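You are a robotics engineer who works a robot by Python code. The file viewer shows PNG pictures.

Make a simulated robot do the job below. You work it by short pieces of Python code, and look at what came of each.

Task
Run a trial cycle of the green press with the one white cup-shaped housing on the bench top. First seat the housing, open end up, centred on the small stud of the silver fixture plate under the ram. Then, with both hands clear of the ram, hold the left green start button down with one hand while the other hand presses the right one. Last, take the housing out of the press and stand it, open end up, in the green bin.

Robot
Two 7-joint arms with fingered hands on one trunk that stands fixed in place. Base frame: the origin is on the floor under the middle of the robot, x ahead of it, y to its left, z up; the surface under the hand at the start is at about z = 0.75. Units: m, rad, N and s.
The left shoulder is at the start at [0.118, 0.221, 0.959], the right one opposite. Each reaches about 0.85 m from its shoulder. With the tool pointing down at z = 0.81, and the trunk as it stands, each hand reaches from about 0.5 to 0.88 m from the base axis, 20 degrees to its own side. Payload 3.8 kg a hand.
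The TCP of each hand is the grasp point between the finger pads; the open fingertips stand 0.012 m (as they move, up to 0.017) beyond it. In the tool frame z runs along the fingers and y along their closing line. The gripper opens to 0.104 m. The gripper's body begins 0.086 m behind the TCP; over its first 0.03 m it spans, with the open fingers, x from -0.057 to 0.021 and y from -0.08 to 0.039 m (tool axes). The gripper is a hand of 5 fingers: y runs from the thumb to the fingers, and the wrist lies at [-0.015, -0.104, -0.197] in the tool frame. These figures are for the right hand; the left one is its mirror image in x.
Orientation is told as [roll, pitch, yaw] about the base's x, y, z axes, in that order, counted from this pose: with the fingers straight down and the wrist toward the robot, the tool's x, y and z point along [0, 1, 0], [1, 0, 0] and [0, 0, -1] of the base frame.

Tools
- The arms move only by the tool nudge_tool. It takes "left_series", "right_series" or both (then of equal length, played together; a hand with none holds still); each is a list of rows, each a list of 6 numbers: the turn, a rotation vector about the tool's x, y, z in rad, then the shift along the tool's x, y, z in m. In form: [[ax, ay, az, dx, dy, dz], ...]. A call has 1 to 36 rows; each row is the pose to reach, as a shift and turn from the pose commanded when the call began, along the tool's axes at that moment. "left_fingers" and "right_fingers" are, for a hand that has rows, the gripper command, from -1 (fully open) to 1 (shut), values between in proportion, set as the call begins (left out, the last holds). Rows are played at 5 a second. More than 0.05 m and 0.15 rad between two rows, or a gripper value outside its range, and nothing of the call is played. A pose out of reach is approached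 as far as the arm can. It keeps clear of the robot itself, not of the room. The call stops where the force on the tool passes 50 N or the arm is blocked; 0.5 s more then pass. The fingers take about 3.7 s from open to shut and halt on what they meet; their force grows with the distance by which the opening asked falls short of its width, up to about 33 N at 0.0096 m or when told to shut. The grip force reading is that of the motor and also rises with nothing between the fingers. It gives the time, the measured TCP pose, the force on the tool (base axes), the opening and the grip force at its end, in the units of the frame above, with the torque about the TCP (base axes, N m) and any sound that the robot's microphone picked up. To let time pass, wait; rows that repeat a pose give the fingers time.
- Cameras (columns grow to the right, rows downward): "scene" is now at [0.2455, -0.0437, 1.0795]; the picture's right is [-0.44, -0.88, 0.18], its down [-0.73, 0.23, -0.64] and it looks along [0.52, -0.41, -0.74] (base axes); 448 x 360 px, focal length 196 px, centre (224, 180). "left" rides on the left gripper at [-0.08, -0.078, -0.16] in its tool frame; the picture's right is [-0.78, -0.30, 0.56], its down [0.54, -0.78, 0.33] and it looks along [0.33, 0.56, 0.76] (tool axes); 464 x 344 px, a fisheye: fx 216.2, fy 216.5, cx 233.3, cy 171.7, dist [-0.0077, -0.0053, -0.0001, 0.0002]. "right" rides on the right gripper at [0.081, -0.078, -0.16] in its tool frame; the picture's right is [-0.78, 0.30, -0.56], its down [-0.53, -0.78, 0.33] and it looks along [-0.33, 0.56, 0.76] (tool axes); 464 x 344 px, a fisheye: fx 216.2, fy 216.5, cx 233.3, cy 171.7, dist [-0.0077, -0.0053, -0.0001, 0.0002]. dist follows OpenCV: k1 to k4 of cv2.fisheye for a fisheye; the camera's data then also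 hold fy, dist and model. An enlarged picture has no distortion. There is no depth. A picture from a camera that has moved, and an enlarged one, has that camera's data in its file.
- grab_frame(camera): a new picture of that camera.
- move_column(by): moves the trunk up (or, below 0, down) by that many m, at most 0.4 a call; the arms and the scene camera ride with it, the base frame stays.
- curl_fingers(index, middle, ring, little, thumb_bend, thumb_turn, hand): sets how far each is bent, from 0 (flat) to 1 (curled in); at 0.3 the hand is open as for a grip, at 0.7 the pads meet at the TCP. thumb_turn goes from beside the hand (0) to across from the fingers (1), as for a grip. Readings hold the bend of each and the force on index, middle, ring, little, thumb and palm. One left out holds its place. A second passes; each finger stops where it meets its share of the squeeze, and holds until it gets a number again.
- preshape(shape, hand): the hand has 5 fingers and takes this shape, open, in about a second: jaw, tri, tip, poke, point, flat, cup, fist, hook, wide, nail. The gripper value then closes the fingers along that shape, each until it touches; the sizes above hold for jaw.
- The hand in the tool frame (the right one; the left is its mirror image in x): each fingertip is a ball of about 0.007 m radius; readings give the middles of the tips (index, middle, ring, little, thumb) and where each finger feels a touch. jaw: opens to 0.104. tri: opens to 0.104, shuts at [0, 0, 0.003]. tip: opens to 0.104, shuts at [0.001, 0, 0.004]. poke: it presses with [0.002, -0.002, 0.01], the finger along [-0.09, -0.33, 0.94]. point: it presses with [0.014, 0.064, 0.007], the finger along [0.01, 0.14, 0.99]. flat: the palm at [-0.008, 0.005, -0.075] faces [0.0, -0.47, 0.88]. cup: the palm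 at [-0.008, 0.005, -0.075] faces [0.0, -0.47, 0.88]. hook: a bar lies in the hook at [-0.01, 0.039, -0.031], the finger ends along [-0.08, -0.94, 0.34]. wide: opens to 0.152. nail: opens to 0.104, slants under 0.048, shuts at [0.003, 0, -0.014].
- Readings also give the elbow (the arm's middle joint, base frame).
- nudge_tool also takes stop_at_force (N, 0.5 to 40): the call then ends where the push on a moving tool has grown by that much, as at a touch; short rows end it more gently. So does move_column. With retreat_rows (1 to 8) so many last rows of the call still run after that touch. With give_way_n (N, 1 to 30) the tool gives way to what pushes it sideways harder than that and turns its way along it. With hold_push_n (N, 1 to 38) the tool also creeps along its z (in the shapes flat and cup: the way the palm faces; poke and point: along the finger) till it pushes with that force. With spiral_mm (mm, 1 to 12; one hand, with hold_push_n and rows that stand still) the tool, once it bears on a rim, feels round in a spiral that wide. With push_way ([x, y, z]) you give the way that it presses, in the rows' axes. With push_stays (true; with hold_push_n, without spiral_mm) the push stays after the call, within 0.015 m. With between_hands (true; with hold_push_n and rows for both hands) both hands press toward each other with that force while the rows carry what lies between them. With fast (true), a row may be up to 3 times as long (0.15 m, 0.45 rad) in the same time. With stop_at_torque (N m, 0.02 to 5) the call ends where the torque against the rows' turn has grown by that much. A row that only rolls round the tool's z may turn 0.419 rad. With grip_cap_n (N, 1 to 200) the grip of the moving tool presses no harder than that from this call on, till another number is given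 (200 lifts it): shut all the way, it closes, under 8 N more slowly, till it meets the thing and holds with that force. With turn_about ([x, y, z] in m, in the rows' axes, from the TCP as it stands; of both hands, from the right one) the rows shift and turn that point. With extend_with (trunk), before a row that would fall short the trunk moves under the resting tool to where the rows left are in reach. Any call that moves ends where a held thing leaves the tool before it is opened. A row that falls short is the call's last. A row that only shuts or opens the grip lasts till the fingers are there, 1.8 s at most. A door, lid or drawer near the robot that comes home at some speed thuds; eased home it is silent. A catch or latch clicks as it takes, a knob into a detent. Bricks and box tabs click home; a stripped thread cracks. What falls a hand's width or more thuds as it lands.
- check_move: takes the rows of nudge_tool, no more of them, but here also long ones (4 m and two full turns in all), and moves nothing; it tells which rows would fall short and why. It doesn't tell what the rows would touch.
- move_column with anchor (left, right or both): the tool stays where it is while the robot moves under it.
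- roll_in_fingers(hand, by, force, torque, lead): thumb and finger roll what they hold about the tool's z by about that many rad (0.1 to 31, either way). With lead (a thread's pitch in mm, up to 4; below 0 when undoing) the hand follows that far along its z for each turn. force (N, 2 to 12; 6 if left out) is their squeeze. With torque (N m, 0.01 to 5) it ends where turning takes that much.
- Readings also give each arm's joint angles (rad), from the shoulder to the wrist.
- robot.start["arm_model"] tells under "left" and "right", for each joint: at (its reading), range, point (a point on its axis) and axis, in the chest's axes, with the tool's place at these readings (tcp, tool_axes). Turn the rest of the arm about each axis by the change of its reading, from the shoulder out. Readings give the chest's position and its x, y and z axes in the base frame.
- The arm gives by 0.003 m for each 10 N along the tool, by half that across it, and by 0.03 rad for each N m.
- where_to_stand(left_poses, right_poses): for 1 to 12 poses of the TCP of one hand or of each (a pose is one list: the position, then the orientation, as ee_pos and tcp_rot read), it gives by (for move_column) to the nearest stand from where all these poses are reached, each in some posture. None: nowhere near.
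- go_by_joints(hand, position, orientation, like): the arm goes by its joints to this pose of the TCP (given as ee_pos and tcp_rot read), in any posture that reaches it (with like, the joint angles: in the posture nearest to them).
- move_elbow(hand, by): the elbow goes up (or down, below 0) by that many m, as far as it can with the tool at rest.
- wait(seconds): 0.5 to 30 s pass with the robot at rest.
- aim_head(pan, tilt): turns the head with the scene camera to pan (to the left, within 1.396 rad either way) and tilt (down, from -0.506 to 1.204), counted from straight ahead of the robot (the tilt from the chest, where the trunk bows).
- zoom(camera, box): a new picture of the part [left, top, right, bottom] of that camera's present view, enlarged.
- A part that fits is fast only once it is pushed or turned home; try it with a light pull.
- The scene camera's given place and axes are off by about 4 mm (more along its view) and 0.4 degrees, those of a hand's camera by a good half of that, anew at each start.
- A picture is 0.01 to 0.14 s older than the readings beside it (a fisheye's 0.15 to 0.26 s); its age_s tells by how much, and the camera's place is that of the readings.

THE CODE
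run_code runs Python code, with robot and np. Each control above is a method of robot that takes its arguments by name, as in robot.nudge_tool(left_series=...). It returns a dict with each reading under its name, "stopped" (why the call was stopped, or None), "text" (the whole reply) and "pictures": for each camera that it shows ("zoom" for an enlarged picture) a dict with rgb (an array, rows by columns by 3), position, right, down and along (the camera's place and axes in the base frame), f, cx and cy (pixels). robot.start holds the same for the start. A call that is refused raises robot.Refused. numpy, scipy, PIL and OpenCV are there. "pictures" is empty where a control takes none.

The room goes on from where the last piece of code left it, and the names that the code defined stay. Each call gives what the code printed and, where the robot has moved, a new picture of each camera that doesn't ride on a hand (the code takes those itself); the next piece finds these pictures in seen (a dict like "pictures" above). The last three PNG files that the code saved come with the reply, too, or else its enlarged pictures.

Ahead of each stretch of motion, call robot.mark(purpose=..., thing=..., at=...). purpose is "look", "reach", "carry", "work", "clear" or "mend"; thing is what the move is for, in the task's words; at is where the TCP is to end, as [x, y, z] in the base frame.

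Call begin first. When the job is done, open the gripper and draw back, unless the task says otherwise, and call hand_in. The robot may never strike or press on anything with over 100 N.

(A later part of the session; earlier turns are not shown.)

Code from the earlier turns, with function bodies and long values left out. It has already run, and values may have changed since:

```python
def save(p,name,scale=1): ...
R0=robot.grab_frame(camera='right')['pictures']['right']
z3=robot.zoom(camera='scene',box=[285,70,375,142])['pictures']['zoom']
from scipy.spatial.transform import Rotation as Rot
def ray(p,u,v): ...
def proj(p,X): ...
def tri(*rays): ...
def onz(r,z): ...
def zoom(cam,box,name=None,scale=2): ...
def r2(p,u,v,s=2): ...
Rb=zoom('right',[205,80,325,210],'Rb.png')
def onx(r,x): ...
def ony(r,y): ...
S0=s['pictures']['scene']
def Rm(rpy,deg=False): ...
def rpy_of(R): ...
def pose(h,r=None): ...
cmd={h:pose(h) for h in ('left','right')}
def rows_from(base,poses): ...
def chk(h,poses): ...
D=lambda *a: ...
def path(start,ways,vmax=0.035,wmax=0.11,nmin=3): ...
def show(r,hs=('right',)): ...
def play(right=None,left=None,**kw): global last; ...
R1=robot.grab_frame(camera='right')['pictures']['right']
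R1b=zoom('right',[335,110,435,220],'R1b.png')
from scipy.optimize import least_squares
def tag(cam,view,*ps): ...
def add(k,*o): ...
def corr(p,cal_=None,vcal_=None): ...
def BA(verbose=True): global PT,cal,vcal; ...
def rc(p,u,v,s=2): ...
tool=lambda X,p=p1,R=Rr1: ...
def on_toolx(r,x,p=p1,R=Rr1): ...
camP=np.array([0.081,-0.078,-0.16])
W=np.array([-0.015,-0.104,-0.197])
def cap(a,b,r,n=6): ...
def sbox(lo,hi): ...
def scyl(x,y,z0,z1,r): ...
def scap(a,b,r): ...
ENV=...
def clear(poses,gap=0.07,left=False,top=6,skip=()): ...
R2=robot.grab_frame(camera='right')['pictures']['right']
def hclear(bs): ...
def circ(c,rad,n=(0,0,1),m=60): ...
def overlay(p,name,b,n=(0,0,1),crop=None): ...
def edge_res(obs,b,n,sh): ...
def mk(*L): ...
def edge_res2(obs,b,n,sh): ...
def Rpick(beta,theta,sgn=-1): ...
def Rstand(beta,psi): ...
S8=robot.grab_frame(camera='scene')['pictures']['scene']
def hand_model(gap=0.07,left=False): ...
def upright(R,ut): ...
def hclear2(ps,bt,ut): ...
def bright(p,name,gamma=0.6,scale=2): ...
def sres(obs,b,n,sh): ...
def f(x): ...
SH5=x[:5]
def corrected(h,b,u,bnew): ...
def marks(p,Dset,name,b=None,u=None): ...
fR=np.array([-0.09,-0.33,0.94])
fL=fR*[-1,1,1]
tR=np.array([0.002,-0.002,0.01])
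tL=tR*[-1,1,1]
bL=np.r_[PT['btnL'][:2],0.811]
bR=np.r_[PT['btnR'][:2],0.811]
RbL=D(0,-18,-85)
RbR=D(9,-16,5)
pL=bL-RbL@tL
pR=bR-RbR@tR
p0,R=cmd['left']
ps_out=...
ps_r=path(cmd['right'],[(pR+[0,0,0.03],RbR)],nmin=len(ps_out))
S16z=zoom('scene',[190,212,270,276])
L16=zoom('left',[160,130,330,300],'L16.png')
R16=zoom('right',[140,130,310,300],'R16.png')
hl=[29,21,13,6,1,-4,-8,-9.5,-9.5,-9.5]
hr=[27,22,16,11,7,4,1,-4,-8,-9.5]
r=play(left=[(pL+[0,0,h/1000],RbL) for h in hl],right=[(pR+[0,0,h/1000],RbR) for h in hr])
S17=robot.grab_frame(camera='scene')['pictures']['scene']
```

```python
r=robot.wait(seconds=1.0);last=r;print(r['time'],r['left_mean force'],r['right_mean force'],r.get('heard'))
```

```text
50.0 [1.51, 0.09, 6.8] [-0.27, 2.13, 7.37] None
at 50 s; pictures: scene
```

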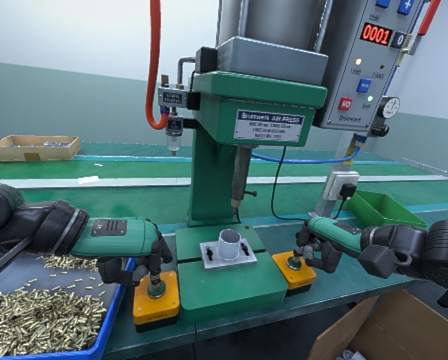

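```python
BIN=[tri(rc(z3,*a),rc(R1b,*b),rc(R2,*c)) for a,b,c in [((448,386),(268,498),(815,312)),((779,429),(661,660),(890,368)),((517,163),(484,332),(843,263)),((238,120),(208,224),(776,209))]]
for b in BIN: print(b)
print('BLtop',tri(rc(z3,238,120),rc(R1b,208,224),rc(Rb,535,421)))
for z in (0.824,):
    print([onz(rc(R1b,*b),z) for b in[(268,498),(661,660),(484,332),(208,224)]]);print([onz(rc(z3,*b),z) for b in[(448,386),(779,429),(517,163),(238,120)]])
print([onz(rc(z3,*uv),0.7505) for uv in[(333,572),(617,604),(154,312)]],[onz(rc(Rb,*uv),0.7505) for uv in[(265,672),(417,868)]],[onz(rc(R1b,*uv),0.752) for uv in[(428,749),(102,357),(343,448)]])
# cable
for uv in[(605,30),(587,110),(573,200),(573,265)]:
    best=min((tri(rc(S0,*uv,2.5),rc(R1,u,v))[1][0],tuple(tri(rc(S0,*uv,2.5),rc(R1,u,v))[0].round(3))) for u,v in zip(np.interp(np.arange(0,230,3),[0,60,120,170,205,230],[399,394,395,397,407,430]),np.arange(0,230,3)))
    print('cable',best)
```

```text
(array([ 0.5895, -0.6436,  0.8199]), [0.0016, 0.0005, 0.0018])
(array([ 0.5547, -0.782 ,  0.8126]), [0.001, 0.001, 0.0009])
(array([ 0.7492, -0.8703,  0.8053]), [0.0027, 0.0031, 0.0038])
(array([ 0.7627, -0.7099,  0.8214]), [0.0019, 0.0015, 0.0026])
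BLtop (array([ 0.7562, -0.7025,  0.8262]), [0.0003, 0.0004, 0.0004])
[array([ 0.5853, -0.6372,  0.824 ]), array([ 0.5426, -0.7546,  0.824 ]), array([ 0.7182, -0.8226,  0.824 ]), array([ 0.7601, -0.706 ,  0.824 ])]
[array([ 0.5861, -0.638 ,  0.824 ]), array([ 0.5423, -0.7532,  0.824 ]), array([ 0.7181, -0.8217,  0.824 ]), array([ 0.7604, -0.7084,  0.824 ])]
[array([ 0.5904, -0.6472,  0.7505]), array([ 0.5491, -0.753 ,  0.7505]), array([ 0.7552, -0.7077,  0.7505])] [array([ 0.5919, -0.6455,  0.7505]), array([ 0.5482, -0.7529,  0.7505])] [array([ 0.5476, -0.7514,  0.752 ]), array([ 0.7519, -0.7042,  0.752 ]), array([ 0.7159, -0.8218,  0.752 ])]
cable (0.0179, (np.float64(0.675), np.float64(-0.309), np.float64(0.992)))
cable (0.0003, (np.float64(0.678), np.float64(-0.309), np.float64(0.954)))
cable (0.0004, (np.float64(0.688), np.float64(-0.319), np.float64(0.872)))
cable (0.0001, (np.float64(0.698), np.float64(-0.341), np.float64(0.794)))
at 50 s; pictures: none, as the robot has not moved
```

```python
bc=np.array([0.6516,-0.730,0]);Rbin=Rot.from_euler('z',-21.3,degrees=True).as_matrix()
def sbin(P):
    Q=(P-bc)@Rbin;zc=np.clip(Q[:,2],0.75,0.825);k=(zc-0.75)/0.075
    q=abs(Q[:,:2])-np.c_[0.0885+0.005*k,0.057+0.005*k]
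    d2=abs(np.linalg.norm(np.maximum(q,0),axis=1)+np.minimum(q.max(1),0))
    return np.hypot(d2,np.maximum(Q[:,2]-0.825,0))-0.0012
ENV['bin']=sbin;ENV['cable']=scap((0.67,-0.305,1.05),(0.695,-0.335,0.8),0.006)
def binclear(a,l,o,gap=0.056,hg=0.027):
    R=D(*o);b=bc+Rbin@[a,l,0]+[0,0,0.753];p=b+[0,0,hg]-0.0033*R[:,2]
    M=HM;out=9
    for dz in(0,0.015,0.03):
        P=p+[0,0,dz]+M[:,:3]@R.T;out=min(out,(sbin(P)-M[:,3]).min(),(ENV['socket'](P)-M[:,3]).min())
    return min(out,sbin(b[None])[0]-0.023)
HM=np.vstack(list(hand_model(0.056).values()))
for roll in(20,25,30,40):
    for yaw in(-20,-35,-50,-65,-80,-95,-110):
        best=max((round(binclear(a,l,(roll,-4,yaw)),4),round(a,3),round(l,3)) for a in np.arange(-0.03,0.045,0.005) for l in np.arange(-0.02,0.03,0.002))
        R=D(roll,-4,yaw);p=bc+Rbin@[best[1],best[2],0]+[0,0,0.78]-0.0033*R[:,2]
        t=robot.check_move(right_series=rows_from(cmd['right'],[([0.53,-0.45,0.87],D(roll,-4,yaw/2)),(p+[0,0,0.09],R),(p,R)]))['text'].split('\n')[0]
        print(roll,yaw,[float(x) for x in best],(p+R@W).round(3),t[:90])
```

```text
20 -20 [0.009, 0.03, 0.024] [ 0.551 -0.756  0.955] right hand would fall short: row 2, 3 (row 2: the arm is stretched; short by 0.076 m and 0
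20 -35 [0.007, 0.035, 0.026] [ 0.551 -0.719  0.955] right hand would fall short: row 2, 3 (row 2: the arm is stretched; short by 0.046 m and 0
20 -50 [0.0074, 0.035, 0.024] [ 0.555 -0.684  0.955] right hand would fall short: row 2, 3 (row 2: the arm is stretched; short by 0.02 m and 0.
20 -65 [0.0053, 0.04, 0.016] [ 0.571 -0.659  0.955] right hand would fall short: row 2, 3 (row 2: the arm is stretched; short by 0.012 m and 0
20 -80 [0.0057, 0.04, 0.006] [ 0.589 -0.639  0.955] right hand would fall short: row 2, 3 (row 2: the arm is stretched; short by 0.012 m and 0
20 -95 [0.0045, 0.0, -0.002] [ 0.579 -0.609  0.955] every row is in reach
20 -110 [-0.0039, -0.02, -0.014] [ 0.59  -0.598  0.955] every row is in reach
25 -20 [0.005, 0.035, 0.028] [ 0.552 -0.769  0.948] right hand would fall short: row 2, 3 (row 2: the arm is stretched; short by 0.087 m and 0
25 -35 [0.0029, 0.04, 0.028] [ 0.548 -0.732  0.948] right hand would fall short: row 2, 3 (row 2: the arm is stretched; short by 0.055 m and 0
25 -50 [0.0037, 0.04, 0.028] [ 0.549 -0.693  0.948] right hand would fall short: row 2, 3 (row 2: the arm is stretched; short by 0.022 m and 0
25 -65 [0.0026, 0.04, 0.02] [ 0.558 -0.662  0.948] right hand would fall short: row 2 (row 2: the arm is stretched; short by 0.004 m and 0.0 
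25 -80 [0.0031, 0.04, 0.008] [ 0.575 -0.64   0.948] every row is in reach
25 -95 [0.005, 0.015, -0.0] [ 0.578 -0.611  0.948] every row is in reach
25 -110 [-0.0025, -0.01, -0.012] [ 0.585 -0.595  0.948] every row is in reach
30 -20 [-0.0022, 0.04, 0.028] [ 0.552 -0.785  0.938] right hand would fall short: row 2, 3 (row 2: the arm is stretched; short by 0.101 m and 0
30 -35 [-0.0041, 0.04, 0.028] [ 0.54  -0.745  0.938] right hand would fall short: row 2, 3 (row 2: the arm is stretched; short by 0.06 m and 0.
30 -50 [-0.0024, 0.04, 0.028] [ 0.538 -0.703  0.938] right hand would fall short: row 2, 3 (row 2: the arm is stretched; short by 0.022 m and 0
30 -65 [-0.0001, 0.04, 0.024] [ 0.546 -0.665  0.938] every row is in reach
30 -80 [0.0019, 0.04, 0.012] [ 0.562 -0.639  0.938] every row is in reach
30 -95 [0.0043, 0.03, -0.0] [ 0.577 -0.616  0.938] every row is in reach
30 -110 [-0.0005, 0.0, -0.01] [ 0.581 -0.592  0.938] every row is in reach
40 -20 [-0.0095, 0.04, -0.008] [ 0.531 -0.845  0.916] right hand would fall short: row 2, 3 (row 2: the arm is stretched; short by 0.14 m and 0.
40 -35 [-0.0097, 0.04, 0.016] [ 0.521 -0.779  0.916] right hand would fall short: row 2, 3 (row 2: the arm is stretched; short by 0.077 m and 0
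40 -50 [-0.0097, 0.04, -0.02] [ 0.501 -0.766  0.916] right hand would fall short: row 2, 3 (row 2: the arm is stretched; short by 0.053 m and 0
40 -65 [-0.0039, 0.04, 0.028] [ 0.524 -0.675  0.916] every row is in reach
40 -80 [-0.0005, 0.04, 0.016] [ 0.537 -0.642  0.916] every row is in reach
40 -95 [0.0042, 0.04, 0.002] [ 0.56  -0.617  0.916] every row is in reach
40 -110 [0.0009, 0.025, -0.008] [ 0.579 -0.592  0.916] every row is in reach
at 51 s; pictures: scene
```

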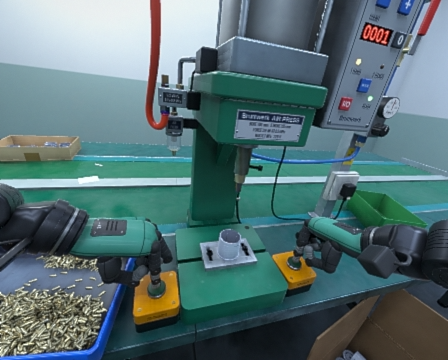

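```python
HM=np.vstack([v for k,v in hand_model(0.053).items() if k not in('j6',)])
sh=np.array([0.118,-0.221,0.956]);st=np.r_[PT['stud_top'][:2],0.8013]
for roll,pitch,hg in[(14,-12,0.029),(16,-12,0.028),(18,-8,0.03),(18,-12,0.028),(20,-8,0.03),(20,-12,0.028),(22,-8,0.029),(30,0,0.031),(35,0,0.031),(45,0,0.03)]:
    R=D(roll,pitch,-15);p=st+[0,0,hg+0.009]-0.0033*R[:,2];P=p+HM[:,:3]@R.T
    rcl=min((ENV[e](P)-HM[:,3]).min() for e in('ram1','ram2','ram3','setscrew','head'))
    res=[]
    for yaw in range(-20,-115,-10):
        R=D(roll,pitch,yaw);c=[]
        for a in np.arange(-0.04,0.045,0.005):
            for l in np.arange(-0.012,0.03,0.002):
                p=bc+Rbin@[a,l,0]+[0,0,0.753+hg]-0.0033*R[:,2]
                dw=np.linalg.norm(p+R@W+[0,0,0.08]-sh)
                if dw<0.612:c.append((round(float(binclear(a,l,(roll,pitch,yaw),hg=hg)),4),yaw,round(float(a),3),round(float(l),3),round(float(dw),3)))
        if c:res.append(max(c))
    print(roll,pitch,hg,'ram',round(rcl,4),sorted(res)[::-1][:3])
```

```text
14 -12 0.029 ram 0.0037 [(0.0122, -40, 0.01, 0.02, 0.608), (0.0119, -30, -0.005, 0.02, 0.612), (0.0104, -50, 0.02, 0.016, 0.607)]
16 -12 0.028 ram 0.0067 [(0.011, -40, 0.01, 0.022, 0.608), (0.0105, -50, 0.025, 0.018, 0.61), (0.0103, -30, -0.01, 0.022, 0.609)]
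18 -8 0.03 ram 0.0072 [(0.0097, -50, 0.01, 0.022, 0.608), (0.009, -40, -0.005, 0.024, 0.608), (0.0082, -60, 0.02, 0.016, 0.61)]
18 -12 0.028 ram 0.0092 [(0.0099, -50, 0.025, 0.02, 0.609), (0.0095, -40, 0.01, 0.022, 0.61), (0.009, -30, -0.01, 0.024, 0.611)]
20 -8 0.03 ram 0.0102 [(0.0084, -50, 0.015, 0.024, 0.611), (0.0083, -40, -0.005, 0.024, 0.609), (0.0068, -60, 0.025, 0.018, 0.612)]
20 -12 0.028 ram 0.0118 [(0.0095, -50, 0.025, 0.022, 0.608), (0.009, -40, 0.01, 0.024, 0.61), (0.0071, -60, 0.035, 0.016, 0.61)]
22 -8 0.029 ram 0.0139 [(0.0078, -50, 0.015, 0.024, 0.611), (0.007, -40, -0.005, 0.026, 0.609), (0.0063, -90, 0.02, -0.002, 0.609)]
30 0 0.031 ram 0.0068 [(0.0056, -110, 0.01, -0.002, 0.609), (0.0051, -100, 0.02, 0.002, 0.609), (0.0046, -90, 0.025, 0.006, 0.609)]
35 0 0.031 ram 0.0116 [(0.0053, -100, 0.035, 0.002, 0.61), (0.0048, -110, 0.025, -0.002, 0.609), (0.0032, -90, 0.04, 0.008, 0.611)]
45 0 0.03 ram 0.022 [(0.0037, -110, 0.04, -0.002, 0.597), (0.0034, -100, 0.04, 0.004, 0.59), (0.002, -90, 0.04, 0.01, 0.59)]
at 51 s; pictures: none, as the robot has not moved
```

```python
pLrest=np.array([0.45,0.04,0.90])
Rup=D(13,-13,0);pRup=pR+[0.003,0.005,0.042]
psl=path(cmd['left'],[(pL+[0,0,0.025],RbL),(pLrest,RbL)],vmax=0.025)
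psr=path(cmd['right'],[(pR+[0,0,0.012],RbR),(pRup,Rup)],nmin=len(psl))
print(len(psl),len(psr));chk('left',psl);chk('right',psr)
robot.mark(purpose='clear',thing='left and right green start buttons',at=pRup.tolist())
r=play(left=psl,right=psr)
assert not r['stopped']
Rg2=D(20,-8,-15);g2=st+[0.0004,-0.0005,0.029]-0.0033*Rg2[:,2]
robot.mark(purpose='reach',thing='white housing',at=g2.tolist())
r=robot.preshape(shape='tri',hand='right');last=r;show(r)
lat=np.array([np.sin(np.radians(15)),np.cos(np.radians(15)),0])
ps=path(cmd['right'],[(g2-0.05*lat+[0,0,0.016],D(20,-8,-13)),(g2,Rg2)],vmax=0.018)
print(len(ps));clear(ps,gap=0.072,top=8);chk('right',ps)
```

```text
8 8
every row is in reach
left fingertips at the last pose, as now bent (base frame): [[0.447, 0.039, 0.899], [0.456, 0.06, 0.945], [0.472, 0.067, 0.951], [0.484, 0.072, 0.957], [0.442, 0.056, 0.939]]
every row is in reach
right fingertips at the last pose, as now bent (base frame): [[0.51, -0.279, 0.861], [0.495, -0.301, 0.905], [0.491, -0.319, 0.908], [0.489, -0.332, 0.912], [0.496, -0.285, 0.903]]
t 52.6 stopped None
  right ee_pos [0.5094, -0.2831, 0.8641]
  right tcp_rot [0.226, -0.226, -0.001]
  right contact_force [-0.1, -1.1, -0.4]
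  right torque [0.0, -0.01, 0.0]
  right finger_gap 0.0
  right gripper_force 0.0
  right bend [0.71, 0.93, 0.95, 0.96, 1.0, 1.0]
  right finger forces [0.1, 0.0, 0.0, 0.0, 0.0, 0.0]
  right fingertips [[0.0019, 0.0013, 0.0025], [-0.0091, -0.0034, -0.0473], [-0.025, -0.0085, -0.0549], [-0.0369, -0.0088, -0.0618], [0.0063, -0.0045, -0.0411]]
  right joint angles [-0.583, 1.374, 1.274, 2.402, 1.309, -1.03, 0.782]
  right elbow [0.1007, -0.5164, 0.9325]
  left ee_pos [0.4486, 0.0404, 0.9005]
  left tcp_rot [0.002, -0.318, -1.481]
  left contact_force [0.3, 0.2, 0.7]
  left torque [0.0, 0.02, 0.0]
  left finger_gap 0.0
  left gripper_force 0.0
  left bend [0.71, 0.93, 0.95, 0.96, 1.0, 1.0]
  left finger forces [0.0, 0.1, 0.0, 0.1, 0.1, 0.0]
  left fingertips [[-0.002, 0.0004, 0.0028], [0.0086, -0.0038, -0.0465], [0.0248, -0.0069, -0.0549], [0.0371, -0.0089, -0.0619], [-0.0056, -0.0026, -0.041]]
  left joint angles [1.646, 1.007, -0.89, 2.164, 1.99, -1.091, -0.375]
  left elbow [0.2921, 0.4517, 0.9167]
  left joints allow a turn about the tool's z of [2.793, -3.491]
  right joints allow a turn about the tool's z of [2.094, -3.665]
t 53.5 stopped None
  right ee_pos [0.5093, -0.283, 0.8641]
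  right tcp_rot [0.224, -0.226, 0.0]
  right contact_force [0.6, 0.8, -0.4]
  right torque [0.0, 0.03, 0.0]
  right finger_gap 0.0954
  right gripper_force 0.0
  right bend [0.33, 0.34, 0.95, 0.96, 0.35, 0.98]
  right finger forces [0.1, 0.1, 0.0, 0.0, 0.0, 0.0]
  right fingertips [[0.0063, 0.053, 0.0056], [-0.0087, 0.0535, 0.0055], [-0.025, -0.0085, -0.0549], [-0.0369, -0.0088, -0.0618], [0.0004, -0.0569, 0.0019]]
  right joint angles [-0.583, 1.372, 1.274, 2.403, 1.309, -1.03, 0.782]
  right elbow [0.1007, -0.5164, 0.9325]
11
[(('thumb', 'housing'), (0.0114, 10)), (('fingers', 'housing'), (0.0133, 9)), (('curled', 'housing'), (0.0136, 10)), (('thumb', 'plate'), (0.017, 10)), (('palm', 'ram1'), (0.0174, 10)), (('thumb', 'base'), (0.0235, 10)), (('fingers', 'plate'), (0.0236, 10)), (('fingers', 'ram1'), (0.028, 10))]
every row is in reach
right fingertips at the last pose, as now bent (base frame): [[0.614, -0.161, 0.842], [0.611, -0.176, 0.835], [0.531, -0.191, 0.875], [0.527, -0.203, 0.878], [0.499, -0.138, 0.825]]
at 54 s; pictures: scene
```

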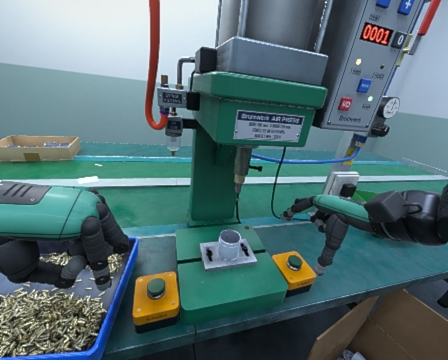

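```python
clear(ps[:6],gap=0.1,top=4)
r=play(right=ps,right_fingers=-0.35);r18=r
R18h=zoom('right',[150,140,310,290],'R18h.png');tag('right','r18',R18h)
S18z=zoom('scene',[180,195,290,283],'S18z.png');tag('scene','s18',S18z)
L18=robot.grab_frame(camera='left')['pictures']['left'];save(L18,'L18.png',2)
print(cmd['right'][0])
```

```text
[(('cam', 'head'), (0.0318, 5)), (('j6', 'ctl'), (0.0378, 5)), (('thumb', 'base'), (0.0392, 5)), (('thumb', 'btnR'), (0.0414, 1))]
t 58.8 stopped None
  right ee_pos [0.5543, -0.1532, 0.833]
  right tcp_rot [0.347, -0.138, -0.254]
  right contact_force [0.3, -1.2, 0.4]
  right torque [0.01, -0.01, 0.02]
  right finger_gap 0.0692
  right gripper_force 0.1
  right bend [0.43, 0.43, 0.95, 0.96, 0.44, 0.99]
  right finger forces [0.1, 0.0, 0.0, 0.0, 0.1, 0.0]
  right fingertips [[0.0079, 0.0422, 0.0043], [-0.0088, 0.0431, 0.0047], [-0.0248, -0.0083, -0.0561], [-0.0359, -0.0077, -0.062], [0.0007, -0.0432, 0.0023]]
  right joint angles [-0.702, 1.948, 1.236, 2.353, 0.984, -1.129, 1.677]
  right elbow [0.2437, -0.484, 1.0068]
  right joints allow a turn about the tool's z of [1.745, -0.873]
[ 0.5551 -0.1544  0.8334]
at 59 s; pictures: scene, R18h.png, S18z.png, L18.png
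```

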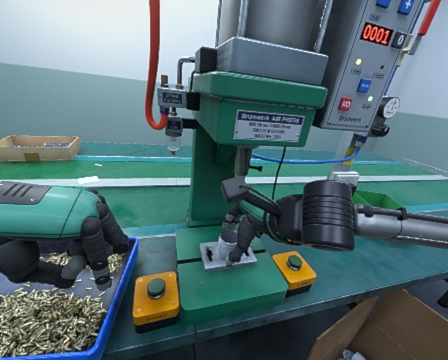

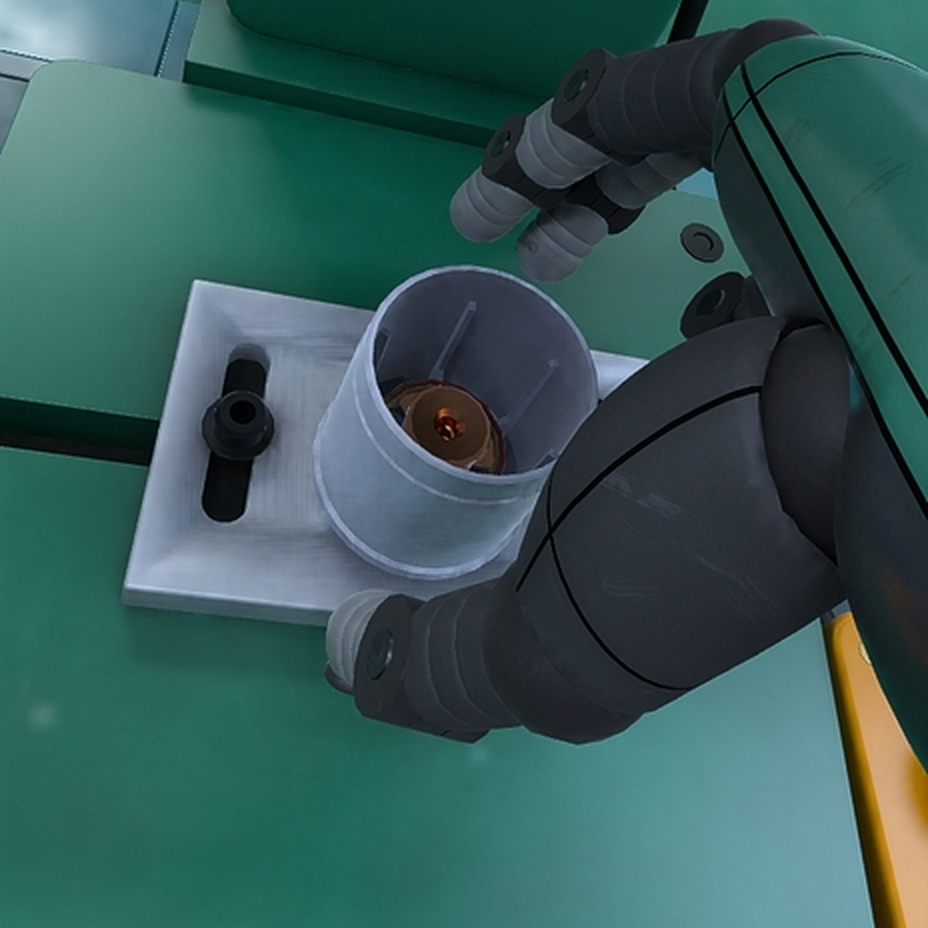

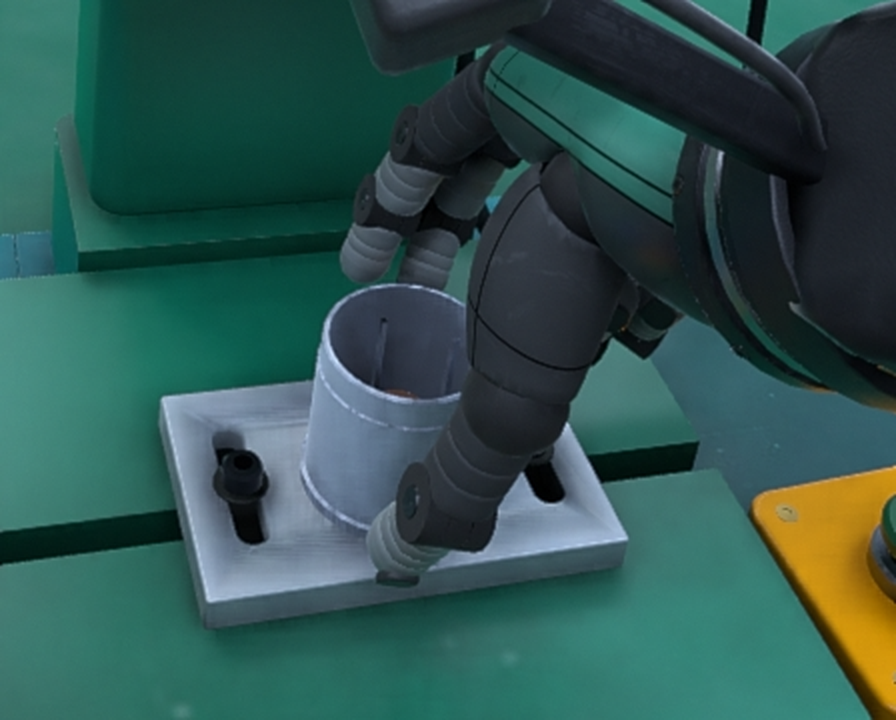

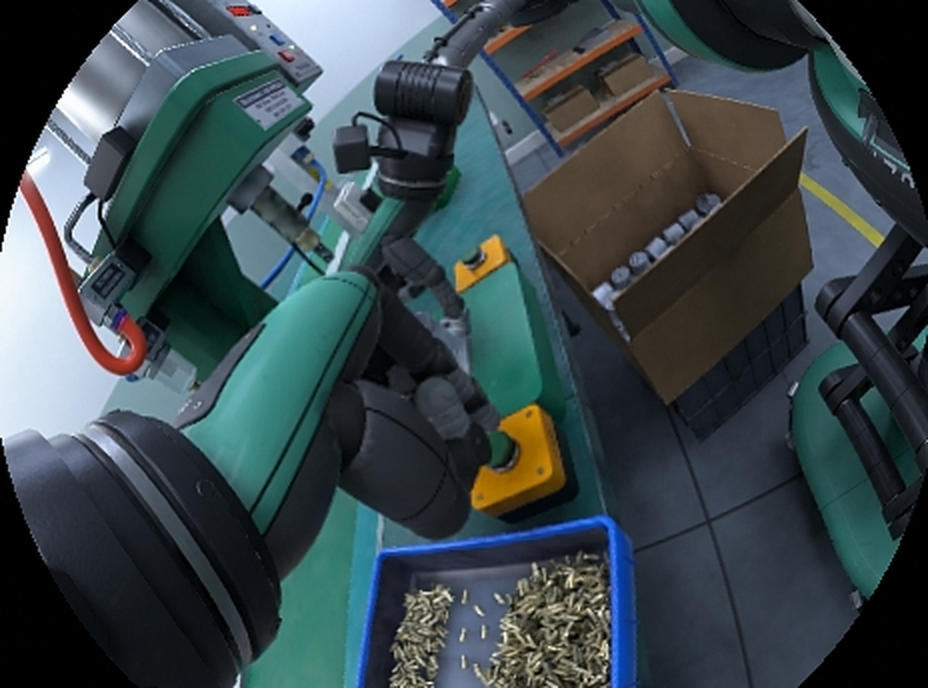

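```python
hin=onz(rc(R18h,448,421),0.8013+0.0208);print(hin,onz(rc(R18h,242,411),PT['boltL'][2]),PT['boltL'])
p,R=pose('right');T=p+np.array(last['right_fingertips'])@R.T
mid=((T[0]+T[1])/2+T[4])/2;print('mid',mid,'diff',hin[:2]-mid[:2])
dxy=np.r_[hin[:2]-mid[:2],0]
assert np.linalg.norm(dxy)<0.004
r=play(right=[(cmd['right'][0]+dxy,cmd['right'][1])],right_fingers=1,grip_cap_n=8)
if r['right_gripper_force']<6: r=play(right=[cmd['right']],right_fingers=1)
r19=r
R19h=zoom('right',[150,140,310,290],'R19h.png');tag('right','r19',R19h)
S19z=zoom('scene',[180,195,290,283],'S19z.png');tag('scene','s19',S19z)
```

```text
[ 0.5567 -0.1531  0.8221] [ 0.5589 -0.1152  0.8093] [ 0.5593 -0.1148  0.8093]
mid [ 0.5548 -0.152   0.8298] diff [ 0.002  -0.0011]
t 59.4 stopped None
  right ee_pos [0.5562, -0.1539, 0.8339]
  right tcp_rot [0.348, -0.137, -0.263]
  right contact_force [0.0, -0.8, 0.4]
  right torque [-0.02, 0.0, 0.04]
  right finger_gap 0.0569
  right gripper_force 0.0
  right bend [0.49, 0.48, 0.95, 0.96, 0.48, 1.0]
  right finger forces [0.0, 0.0, 0.0, 0.0, 0.1, 0.1]
  right fingertips [[0.0083, 0.0352, 0.0032], [-0.008, 0.0351, 0.004], [-0.0248, -0.0083, -0.0561], [-0.0359, -0.0077, -0.062], [0.0001, -0.0363, 0.0028]]
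  right joint angles [-0.7, 1.948, 1.234, 2.349, 0.984, -1.134, 1.682]
  right elbow [0.2437, -0.484, 1.0068]
  right joints allow a turn about the tool's z of [1.745, -0.873]
t 60.4 stopped None
  right ee_pos [0.5564, -0.154, 0.8336]
  right tcp_rot [0.348, -0.137, -0.263]
  right contact_force [-0.1, -0.1, 0.3]
  right torque [-0.03, -0.02, -0.03]
  right finger_gap 0.0388
  right gripper_force 7.3
  right bend [0.56, 0.56, 0.95, 0.96, 0.54, 1.0]
  right finger forces [1.1, 0.9, 0.1, 0.0, 2.2, 0.0]
  right fingertips [[0.0092, 0.0249, 0.0039], [-0.0091, 0.0252, 0.0048], [-0.0246, -0.0069, -0.0563], [-0.0359, -0.0077, -0.062], [-0.0003, -0.0295, 0.0032]]
  right joint angles [-0.702, 1.95, 1.234, 2.349, 0.983, -1.133, 1.682]
  right elbow [0.2437, -0.484, 1.0068]
  left_mean force [-0.15, -0.26, 0.04]
  right_mean force [0.41, -0.18, 0.02]
  right_touch [[0.0065, 0.0196, 0.0037], [-0.0076, 0.0189, 0.003], None, None, [-0.0001, -0.0224, 0.0036]]
  right joints allow a turn about the tool's z of [1.745, -0.873]
at 60 s; pictures: scene, R19h.png, S19z.png
```

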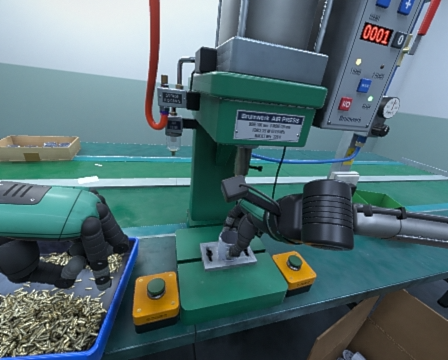

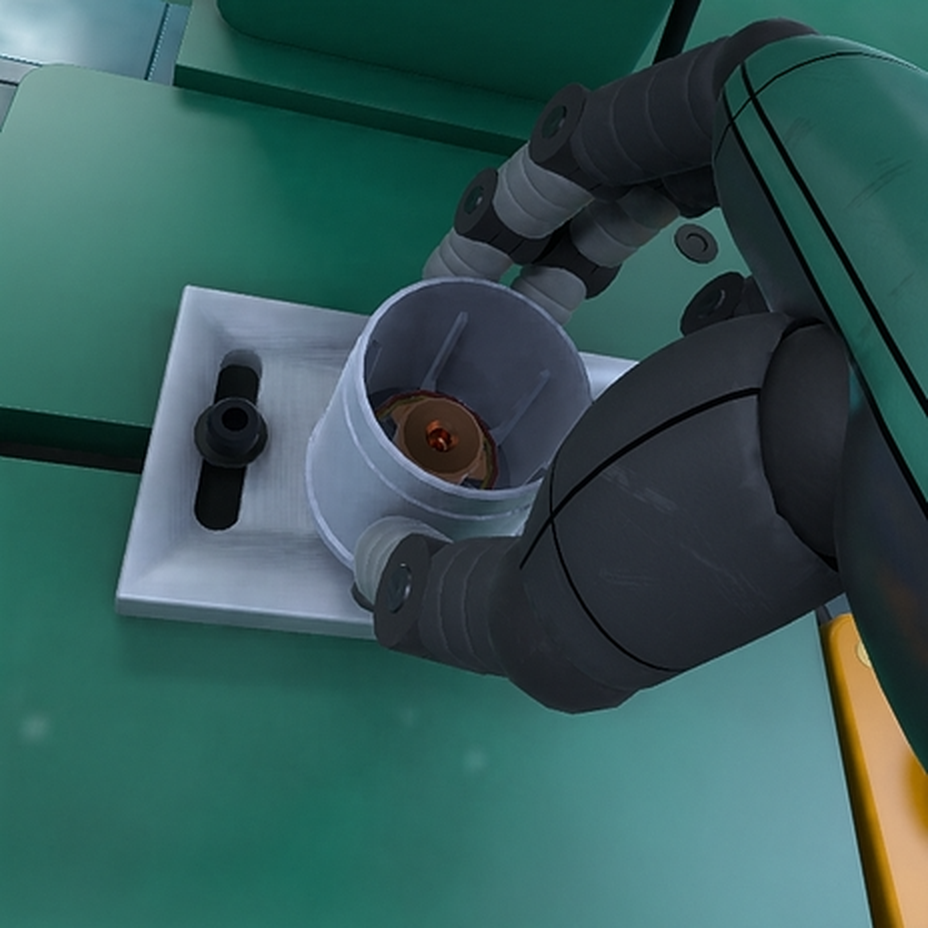

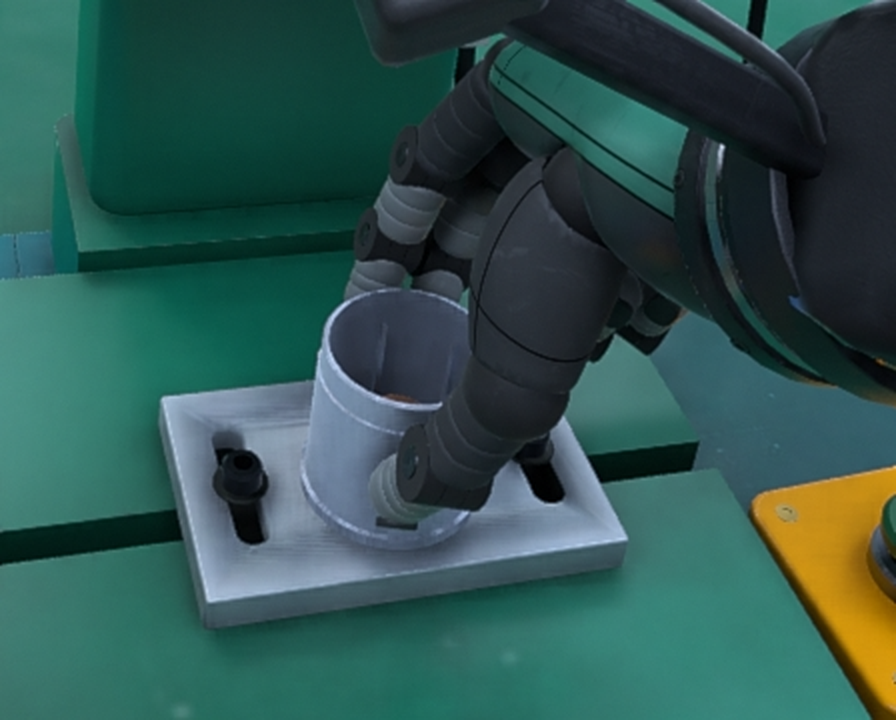

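```python
bin_b=bc+Rbin@[0.008,0.023,0]+[0,0,0.753];Rbn=D(20,-8,-46)
robot.mark(purpose='carry',thing='white housing',at=(bin_b+[0,0,0.029]-0.0033*Rbn[:,2]).tolist())
p0,R=cmd['right']
r=play(right=[(p0+[0,0,d],R) for d in(0.0005,0.002,0.005,0.008,0.0105)],stop_at_force=6);r20=r
R20h=zoom('right',[150,140,310,290],'R20h.png');tag('right','r20',R20h)
S20z=zoom('scene',[195,212,269,272],'S20z.png');tag('scene','s20',S20z)
```

```text
t 61.9 stopped None
  right ee_pos [0.5562, -0.1545, 0.8437]
  right tcp_rot [0.348, -0.137, -0.263]
  right contact_force [0.1, -0.4, -0.4]
  right torque [0.0, 0.0, -0.04]
  right finger_gap 0.0374
  right gripper_force 8.1
  right bend [0.57, 0.57, 1.0, 1.0, 0.55, 1.0]
  right finger forces [3.4, 3.9, 0.0, 0.1, 7.5, 0.0]
  right fingertips [[0.0092, 0.0244, 0.0038], [-0.0093, 0.0239, 0.0042], [-0.0253, -0.0056, -0.0652], [-0.0372, -0.0049, -0.0698], [0.0, -0.0281, 0.0027]]
  right joint angles [-0.681, 1.95, 1.244, 2.34, 1.018, -1.141, 1.663]
  right elbow [0.2417, -0.4805, 1.0095]
  right_touch [[0.0061, 0.0203, 0.0018], [-0.0079, 0.0187, 0.0032], None, None, [-0.0001, -0.0235, 0.0044]]
  right joints allow a turn about the tool's z of [1.745, -4.189]
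at 62 s; pictures: scene, R20h.png, S20z.png
```

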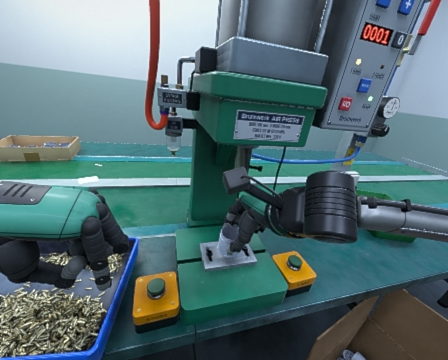

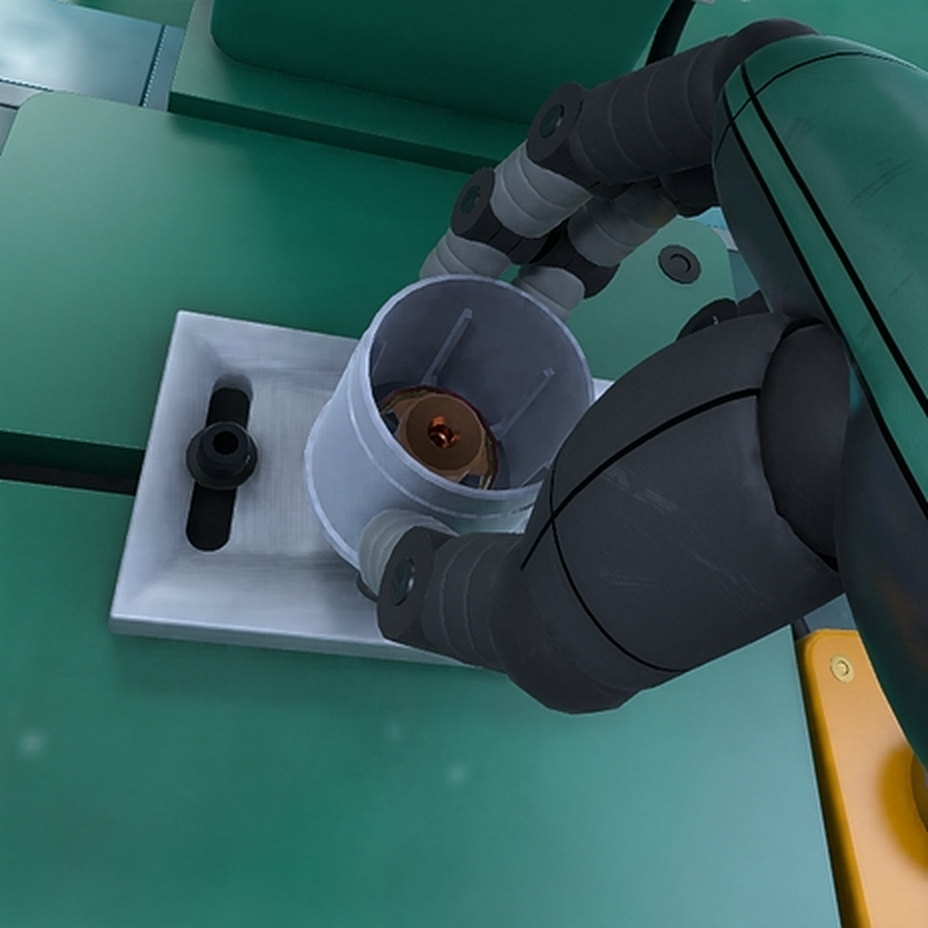

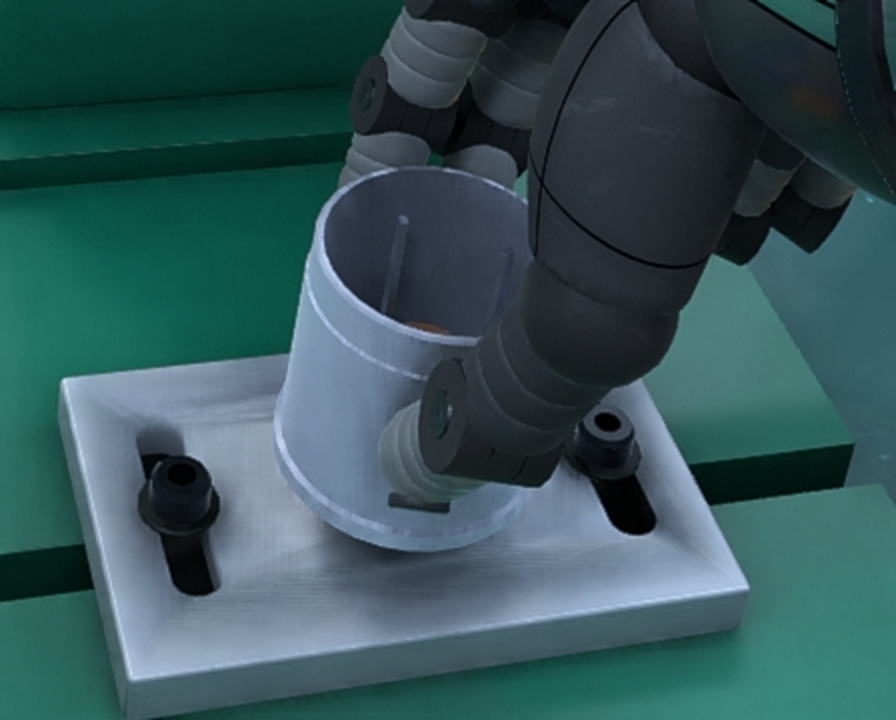

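```python
D20=[(R20h,'top',[(362,365),(465,275),(595,385),(490,499),(395,299),(550,312),(400,453)]),(R20h,'bot',[(304,470),(330,545)]),(R20h,'in',[(443,431)]),
(S20z,'top',[(315,235),(345,187),(420,167),(490,181),(360,313),(450,345)]),(S20z,'bot',[(275,440),(320,513),(420,551),(490,534)]),(S20z,'side',[(292,340)])]
o20=mk(*D20)
so=least_squares(lambda x:sres(o20,x[:3],(*x[3:],1),SH5),[0.556,-0.153,0.811,0.001,0.001],x_scale=.001,loss='soft_l1');print(so.x,so.fun.round(1))
p,R=pose('right');bt=R.T@(so.x[:3]-p);ut=R.T@np.r_[so.x[3:],1];ut/=np.linalg.norm(ut);print(bt,ut)
Rbn=upright(D(20,-8,-46),ut);print(np.degrees(rpy_of(Rbn)))
def binclear2(a,l,R):
    b=bc+Rbin@[a,l,0]+[0,0,0.753];p=b-R@bt;out=9
    for dz in(0,0.015,0.03,0.05):
        P=p+[0,0,dz]+HM[:,:3]@R.T;out=min(out,(sbin(P)-HM[:,3]).min())
    return min(out,sbin(b[None])[0]-0.023),np.linalg.norm(p+R@W+[0,0,0.085]-sh)
for yaw in(-30,-40,-46,-52,-60):
    R=upright(D(20,-8,yaw),ut);c=[]
    for a in np.arange(-0.04,0.045,0.004):
        for l in np.arange(-0.0,0.03,0.002):
            cl,dw=binclear2(a,l,R)
            if dw<0.612:c.append((round(float(cl),4),yaw,round(float(a),3),round(float(l),3),round(float(dw),3)))
    print(max(c))
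```

```text
[ 0.5565 -0.1536  0.8119 -0.0319 -0.0368] [-0.4 -2.5  1.4  0.3 -3.4 -2.4 -1.7 -2.1  1.6 -0.6  0.1 -0.3  4.6  1.6
 -0.6 -1.4  3.2 -0.5  0.2 -1.7 -1.2 -2.7  4. ]
[-0.0099 -0.0043  0.03  ] [ 0.2973  0.1154 -0.9478]
[ 17.4134  -6.628  -45.6706]
(-0.0008, -30, -0.028, 0.028, 0.61)
(0.0095, -40, -0.012, 0.022, 0.609)
(0.01, -46, -0.0, 0.022, 0.61)
(0.0093, -52, 0.008, 0.02, 0.611)
(0.008, -60, 0.012, 0.016, 0.609)
at 62 s; pictures: none, as the robot has not moved
```

```python
del ENV['housing'];ENV['stud']=scyl(*PT['stud_top'][:2],0.79,0.808,0.004)
bin_b=bc+Rbin@[-0.002,0.022,0]+[0,0,0.753];pbin=bin_b-Rbn@bt
Ra=upright(D(20,-8,-12),ut);Rb2=upright(D(20,-8,-15),ut);Rc2=upright(D(20,-8,-35),ut)
p0,R=cmd['right']
ways=[(p0+[-0.022,-0.008,0.007],R),(np.array([0.525,-0.23,0.832])-Ra@bt,Ra),(np.array([0.53,-0.36,0.838])-Rb2@bt,Rb2),(np.array([0.555,-0.56,0.846])-Rc2@bt,Rc2),(pbin+[0,0,0.09],Rbn)]
ps=path(cmd['right'],ways,vmax=0.03)
print(len(ps),pbin);clear(ps,gap=0.04,top=8);hclear2(ps,bt,ut);chk('right',ps+[(pbin,Rbn)])
print([round(float(np.linalg.norm(p+R@W-sh)),3) for p,R in ps])
```

```text
29 [ 0.6585 -0.7089  0.7848]
[(('cam', 'regulator'), (-0.0203, 28)), (('palm', 'ram1'), (0.0123, 0)), (('fingers', 'ram1'), (0.0185, 0)), (('palm', 'ram2'), (0.0243, 0)), (('cam', 'head'), (0.0268, 0)), (('j6', 'head'), (0.0281, 0)), (('thumb', 'plate'), (0.0289, 0)), (('cam', 'ctl'), (0.0304, 10))]
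[('stud', (0.0066, 0)), ('boltR', (0.01, 0)), ('plate', (0.0114, 0)), ('boltL', (0.0145, 0)), ('bin', (0.0183, 24)), ('base', (0.021, 0))]
every row is in reach
right fingertips at the last pose, as now bent (base frame): [[0.682, -0.719, 0.787], [0.67, -0.731, 0.782], [0.62, -0.731, 0.839], [0.61, -0.739, 0.84], [0.64, -0.688, 0.78]]
[0.292, 0.283, 0.278, 0.277, 0.279, 0.285, 0.29, 0.296, 0.305, 0.315, 0.328, 0.342, 0.356, 0.371, 0.386, 0.402, 0.418, 0.435, 0.453, 0.471, 0.491, 0.511, 0.53, 0.549, 0.566, 0.58, 0.593, 0.603, 0.609]
at 62 s; pictures: scene
```

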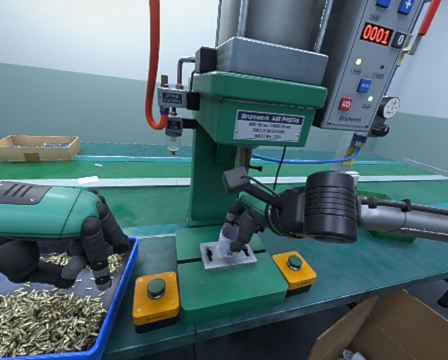

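```python
print('knob',tri(rc(R0,599,157),rc(R1,803,24),rc(S8,962,324,2.5)))
print('gauge',tri(rc(R0,640,122),rc(S8,979,268,2.5)))
print('plug',tri(rc(Rb,320,310),rc(R1,689,210),rc(S8,876,478,2.5)))
print('socket TR',tri(rc(Rb,477,277),rc(R1b,253,38)))
print('red lever',tri(rc(R0,757,32),rc(S8,1055,82,2.5)))
for p,R in ps[-8:]+[(pbin,Rbn)]:print((p+R@camP).round(3),(p+R@W).round(3))
```

```text
knob (array([ 0.6345, -0.5522,  1.0622]), [0.0021, 0.0012, 0.0031])
gauge (array([ 0.6427, -0.5517,  1.1158]), [0.0008, 0.0008])
plug (array([ 0.6539, -0.5534,  0.8812]), [0.0008, 0.001, 0.0007])
socket TR (array([ 0.6755, -0.5923,  0.9212]), [0.0009, 0.0009])
red lever (array([ 0.6469, -0.549 ,  1.2637]), [0.0007, 0.0007])
[ 0.531 -0.542  1.044] [ 0.444 -0.603  1.048]
[ 0.546 -0.558  1.044] [ 0.458 -0.618  1.047]
[ 0.56  -0.573  1.044] [ 0.471 -0.631  1.047]
[ 0.574 -0.586  1.043] [ 0.484 -0.642  1.047]
[ 0.587 -0.597  1.043] [ 0.496 -0.652  1.046]
[ 0.597 -0.606  1.042] [ 0.506 -0.66   1.046]
[ 0.605 -0.613  1.042] [ 0.514 -0.667  1.045]
[ 0.611 -0.618  1.042] [ 0.519 -0.671  1.045]
[ 0.611 -0.618  0.952] [ 0.519 -0.671  0.955]
at 62 s; pictures: none, as the robot has not moved
```

```python
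ENV['regulator']=sbox((0.63,-0.578,1.035),(0.72,-0.526,1.3));ENV['regbody']=sbox((0.66,-0.595,0.97),(0.72,-0.51,1.3))
ways=[(p0+[-0.022,-0.008,0.007],cmd['right'][1]),(np.array([0.525,-0.23,0.832])-Ra@bt,Ra),(np.array([0.53,-0.36,0.838])-Rb2@bt,Rb2),(np.array([0.555,-0.6,0.846])-Rc2@bt,Rc2),(pbin+[0,0,0.086],Rbn)]
ps=path(cmd['right'],ways,vmax=0.03)
print(len(ps));clear(ps,gap=0.04,top=8);hclear2(ps,bt,ut)
t=robot.check_move(right_series=rows_from(cmd['right'],ps))['text'];assert t.startswith('every'),t
robot.mark(purpose='carry',thing='white housing',at=pbin.tolist())
r=play(right=ps);r21=r
R21=robot.grab_frame(camera='right')['pictures']['right'];save(R21,'R21.png',2)
R21h=zoom('right',[110,100,350,330],'R21h.png');tag('right','r21',R21,R21h)
S21z=zoom('scene',[335,150,445,238],'S21z.png');tag('scene','s21',S21z)
```

```text
29
[(('palm', 'ram1'), (0.0123, 0)), (('fingers', 'ram1'), (0.0185, 0)), (('cam', 'regulator'), (0.0221, 28)), (('palm', 'ram2'), (0.0243, 0)), (('cam', 'head'), (0.0269, 0)), (('j6', 'head'), (0.0282, 0)), (('thumb', 'plate'), (0.0289, 0)), (('cam', 'ctl'), (0.0301, 10))]
[('stud', (0.0066, 0)), ('boltR', (0.0101, 0)), ('plate', (0.0114, 0)), ('boltL', (0.0145, 0)), ('bin', (0.0166, 24)), ('base', (0.021, 0))]
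t 68.2 stopped None
  right ee_pos [0.6599, -0.7085, 0.872]
  right tcp_rot [0.305, -0.116, -0.801]
  right contact_force [-0.2, -1.1, -0.6]
  right torque [-0.03, 0.03, 0.02]
  right finger_gap 0.037
  right gripper_force 8.2
  right bend [0.57, 0.57, 1.0, 1.0, 0.55, 1.0]
  right finger forces [3.4, 3.9, 0.1, 0.0, 7.6, 0.0]
  right fingertips [[0.0092, 0.0244, 0.0038], [-0.0093, 0.0239, 0.0042], [-0.025, -0.0042, -0.0649], [-0.0372, -0.0049, -0.0698], [0.0009, -0.0285, 0.0033]]
  right joint angles [-0.785, 1.983, 1.223, 0.639, 1.726, -0.885, 0.325]
  right elbow [0.2567, -0.4793, 0.9992]
  right_touch [[0.0064, 0.0212, 0.0034], [-0.0079, 0.0194, 0.0036], None, None, [0.0008, -0.0228, 0.0039]]
  right joints allow a turn about the tool's z of [0.698, -0.349]
at 68 s; pictures: scene, R21.png, R21h.png, S21z.png
```

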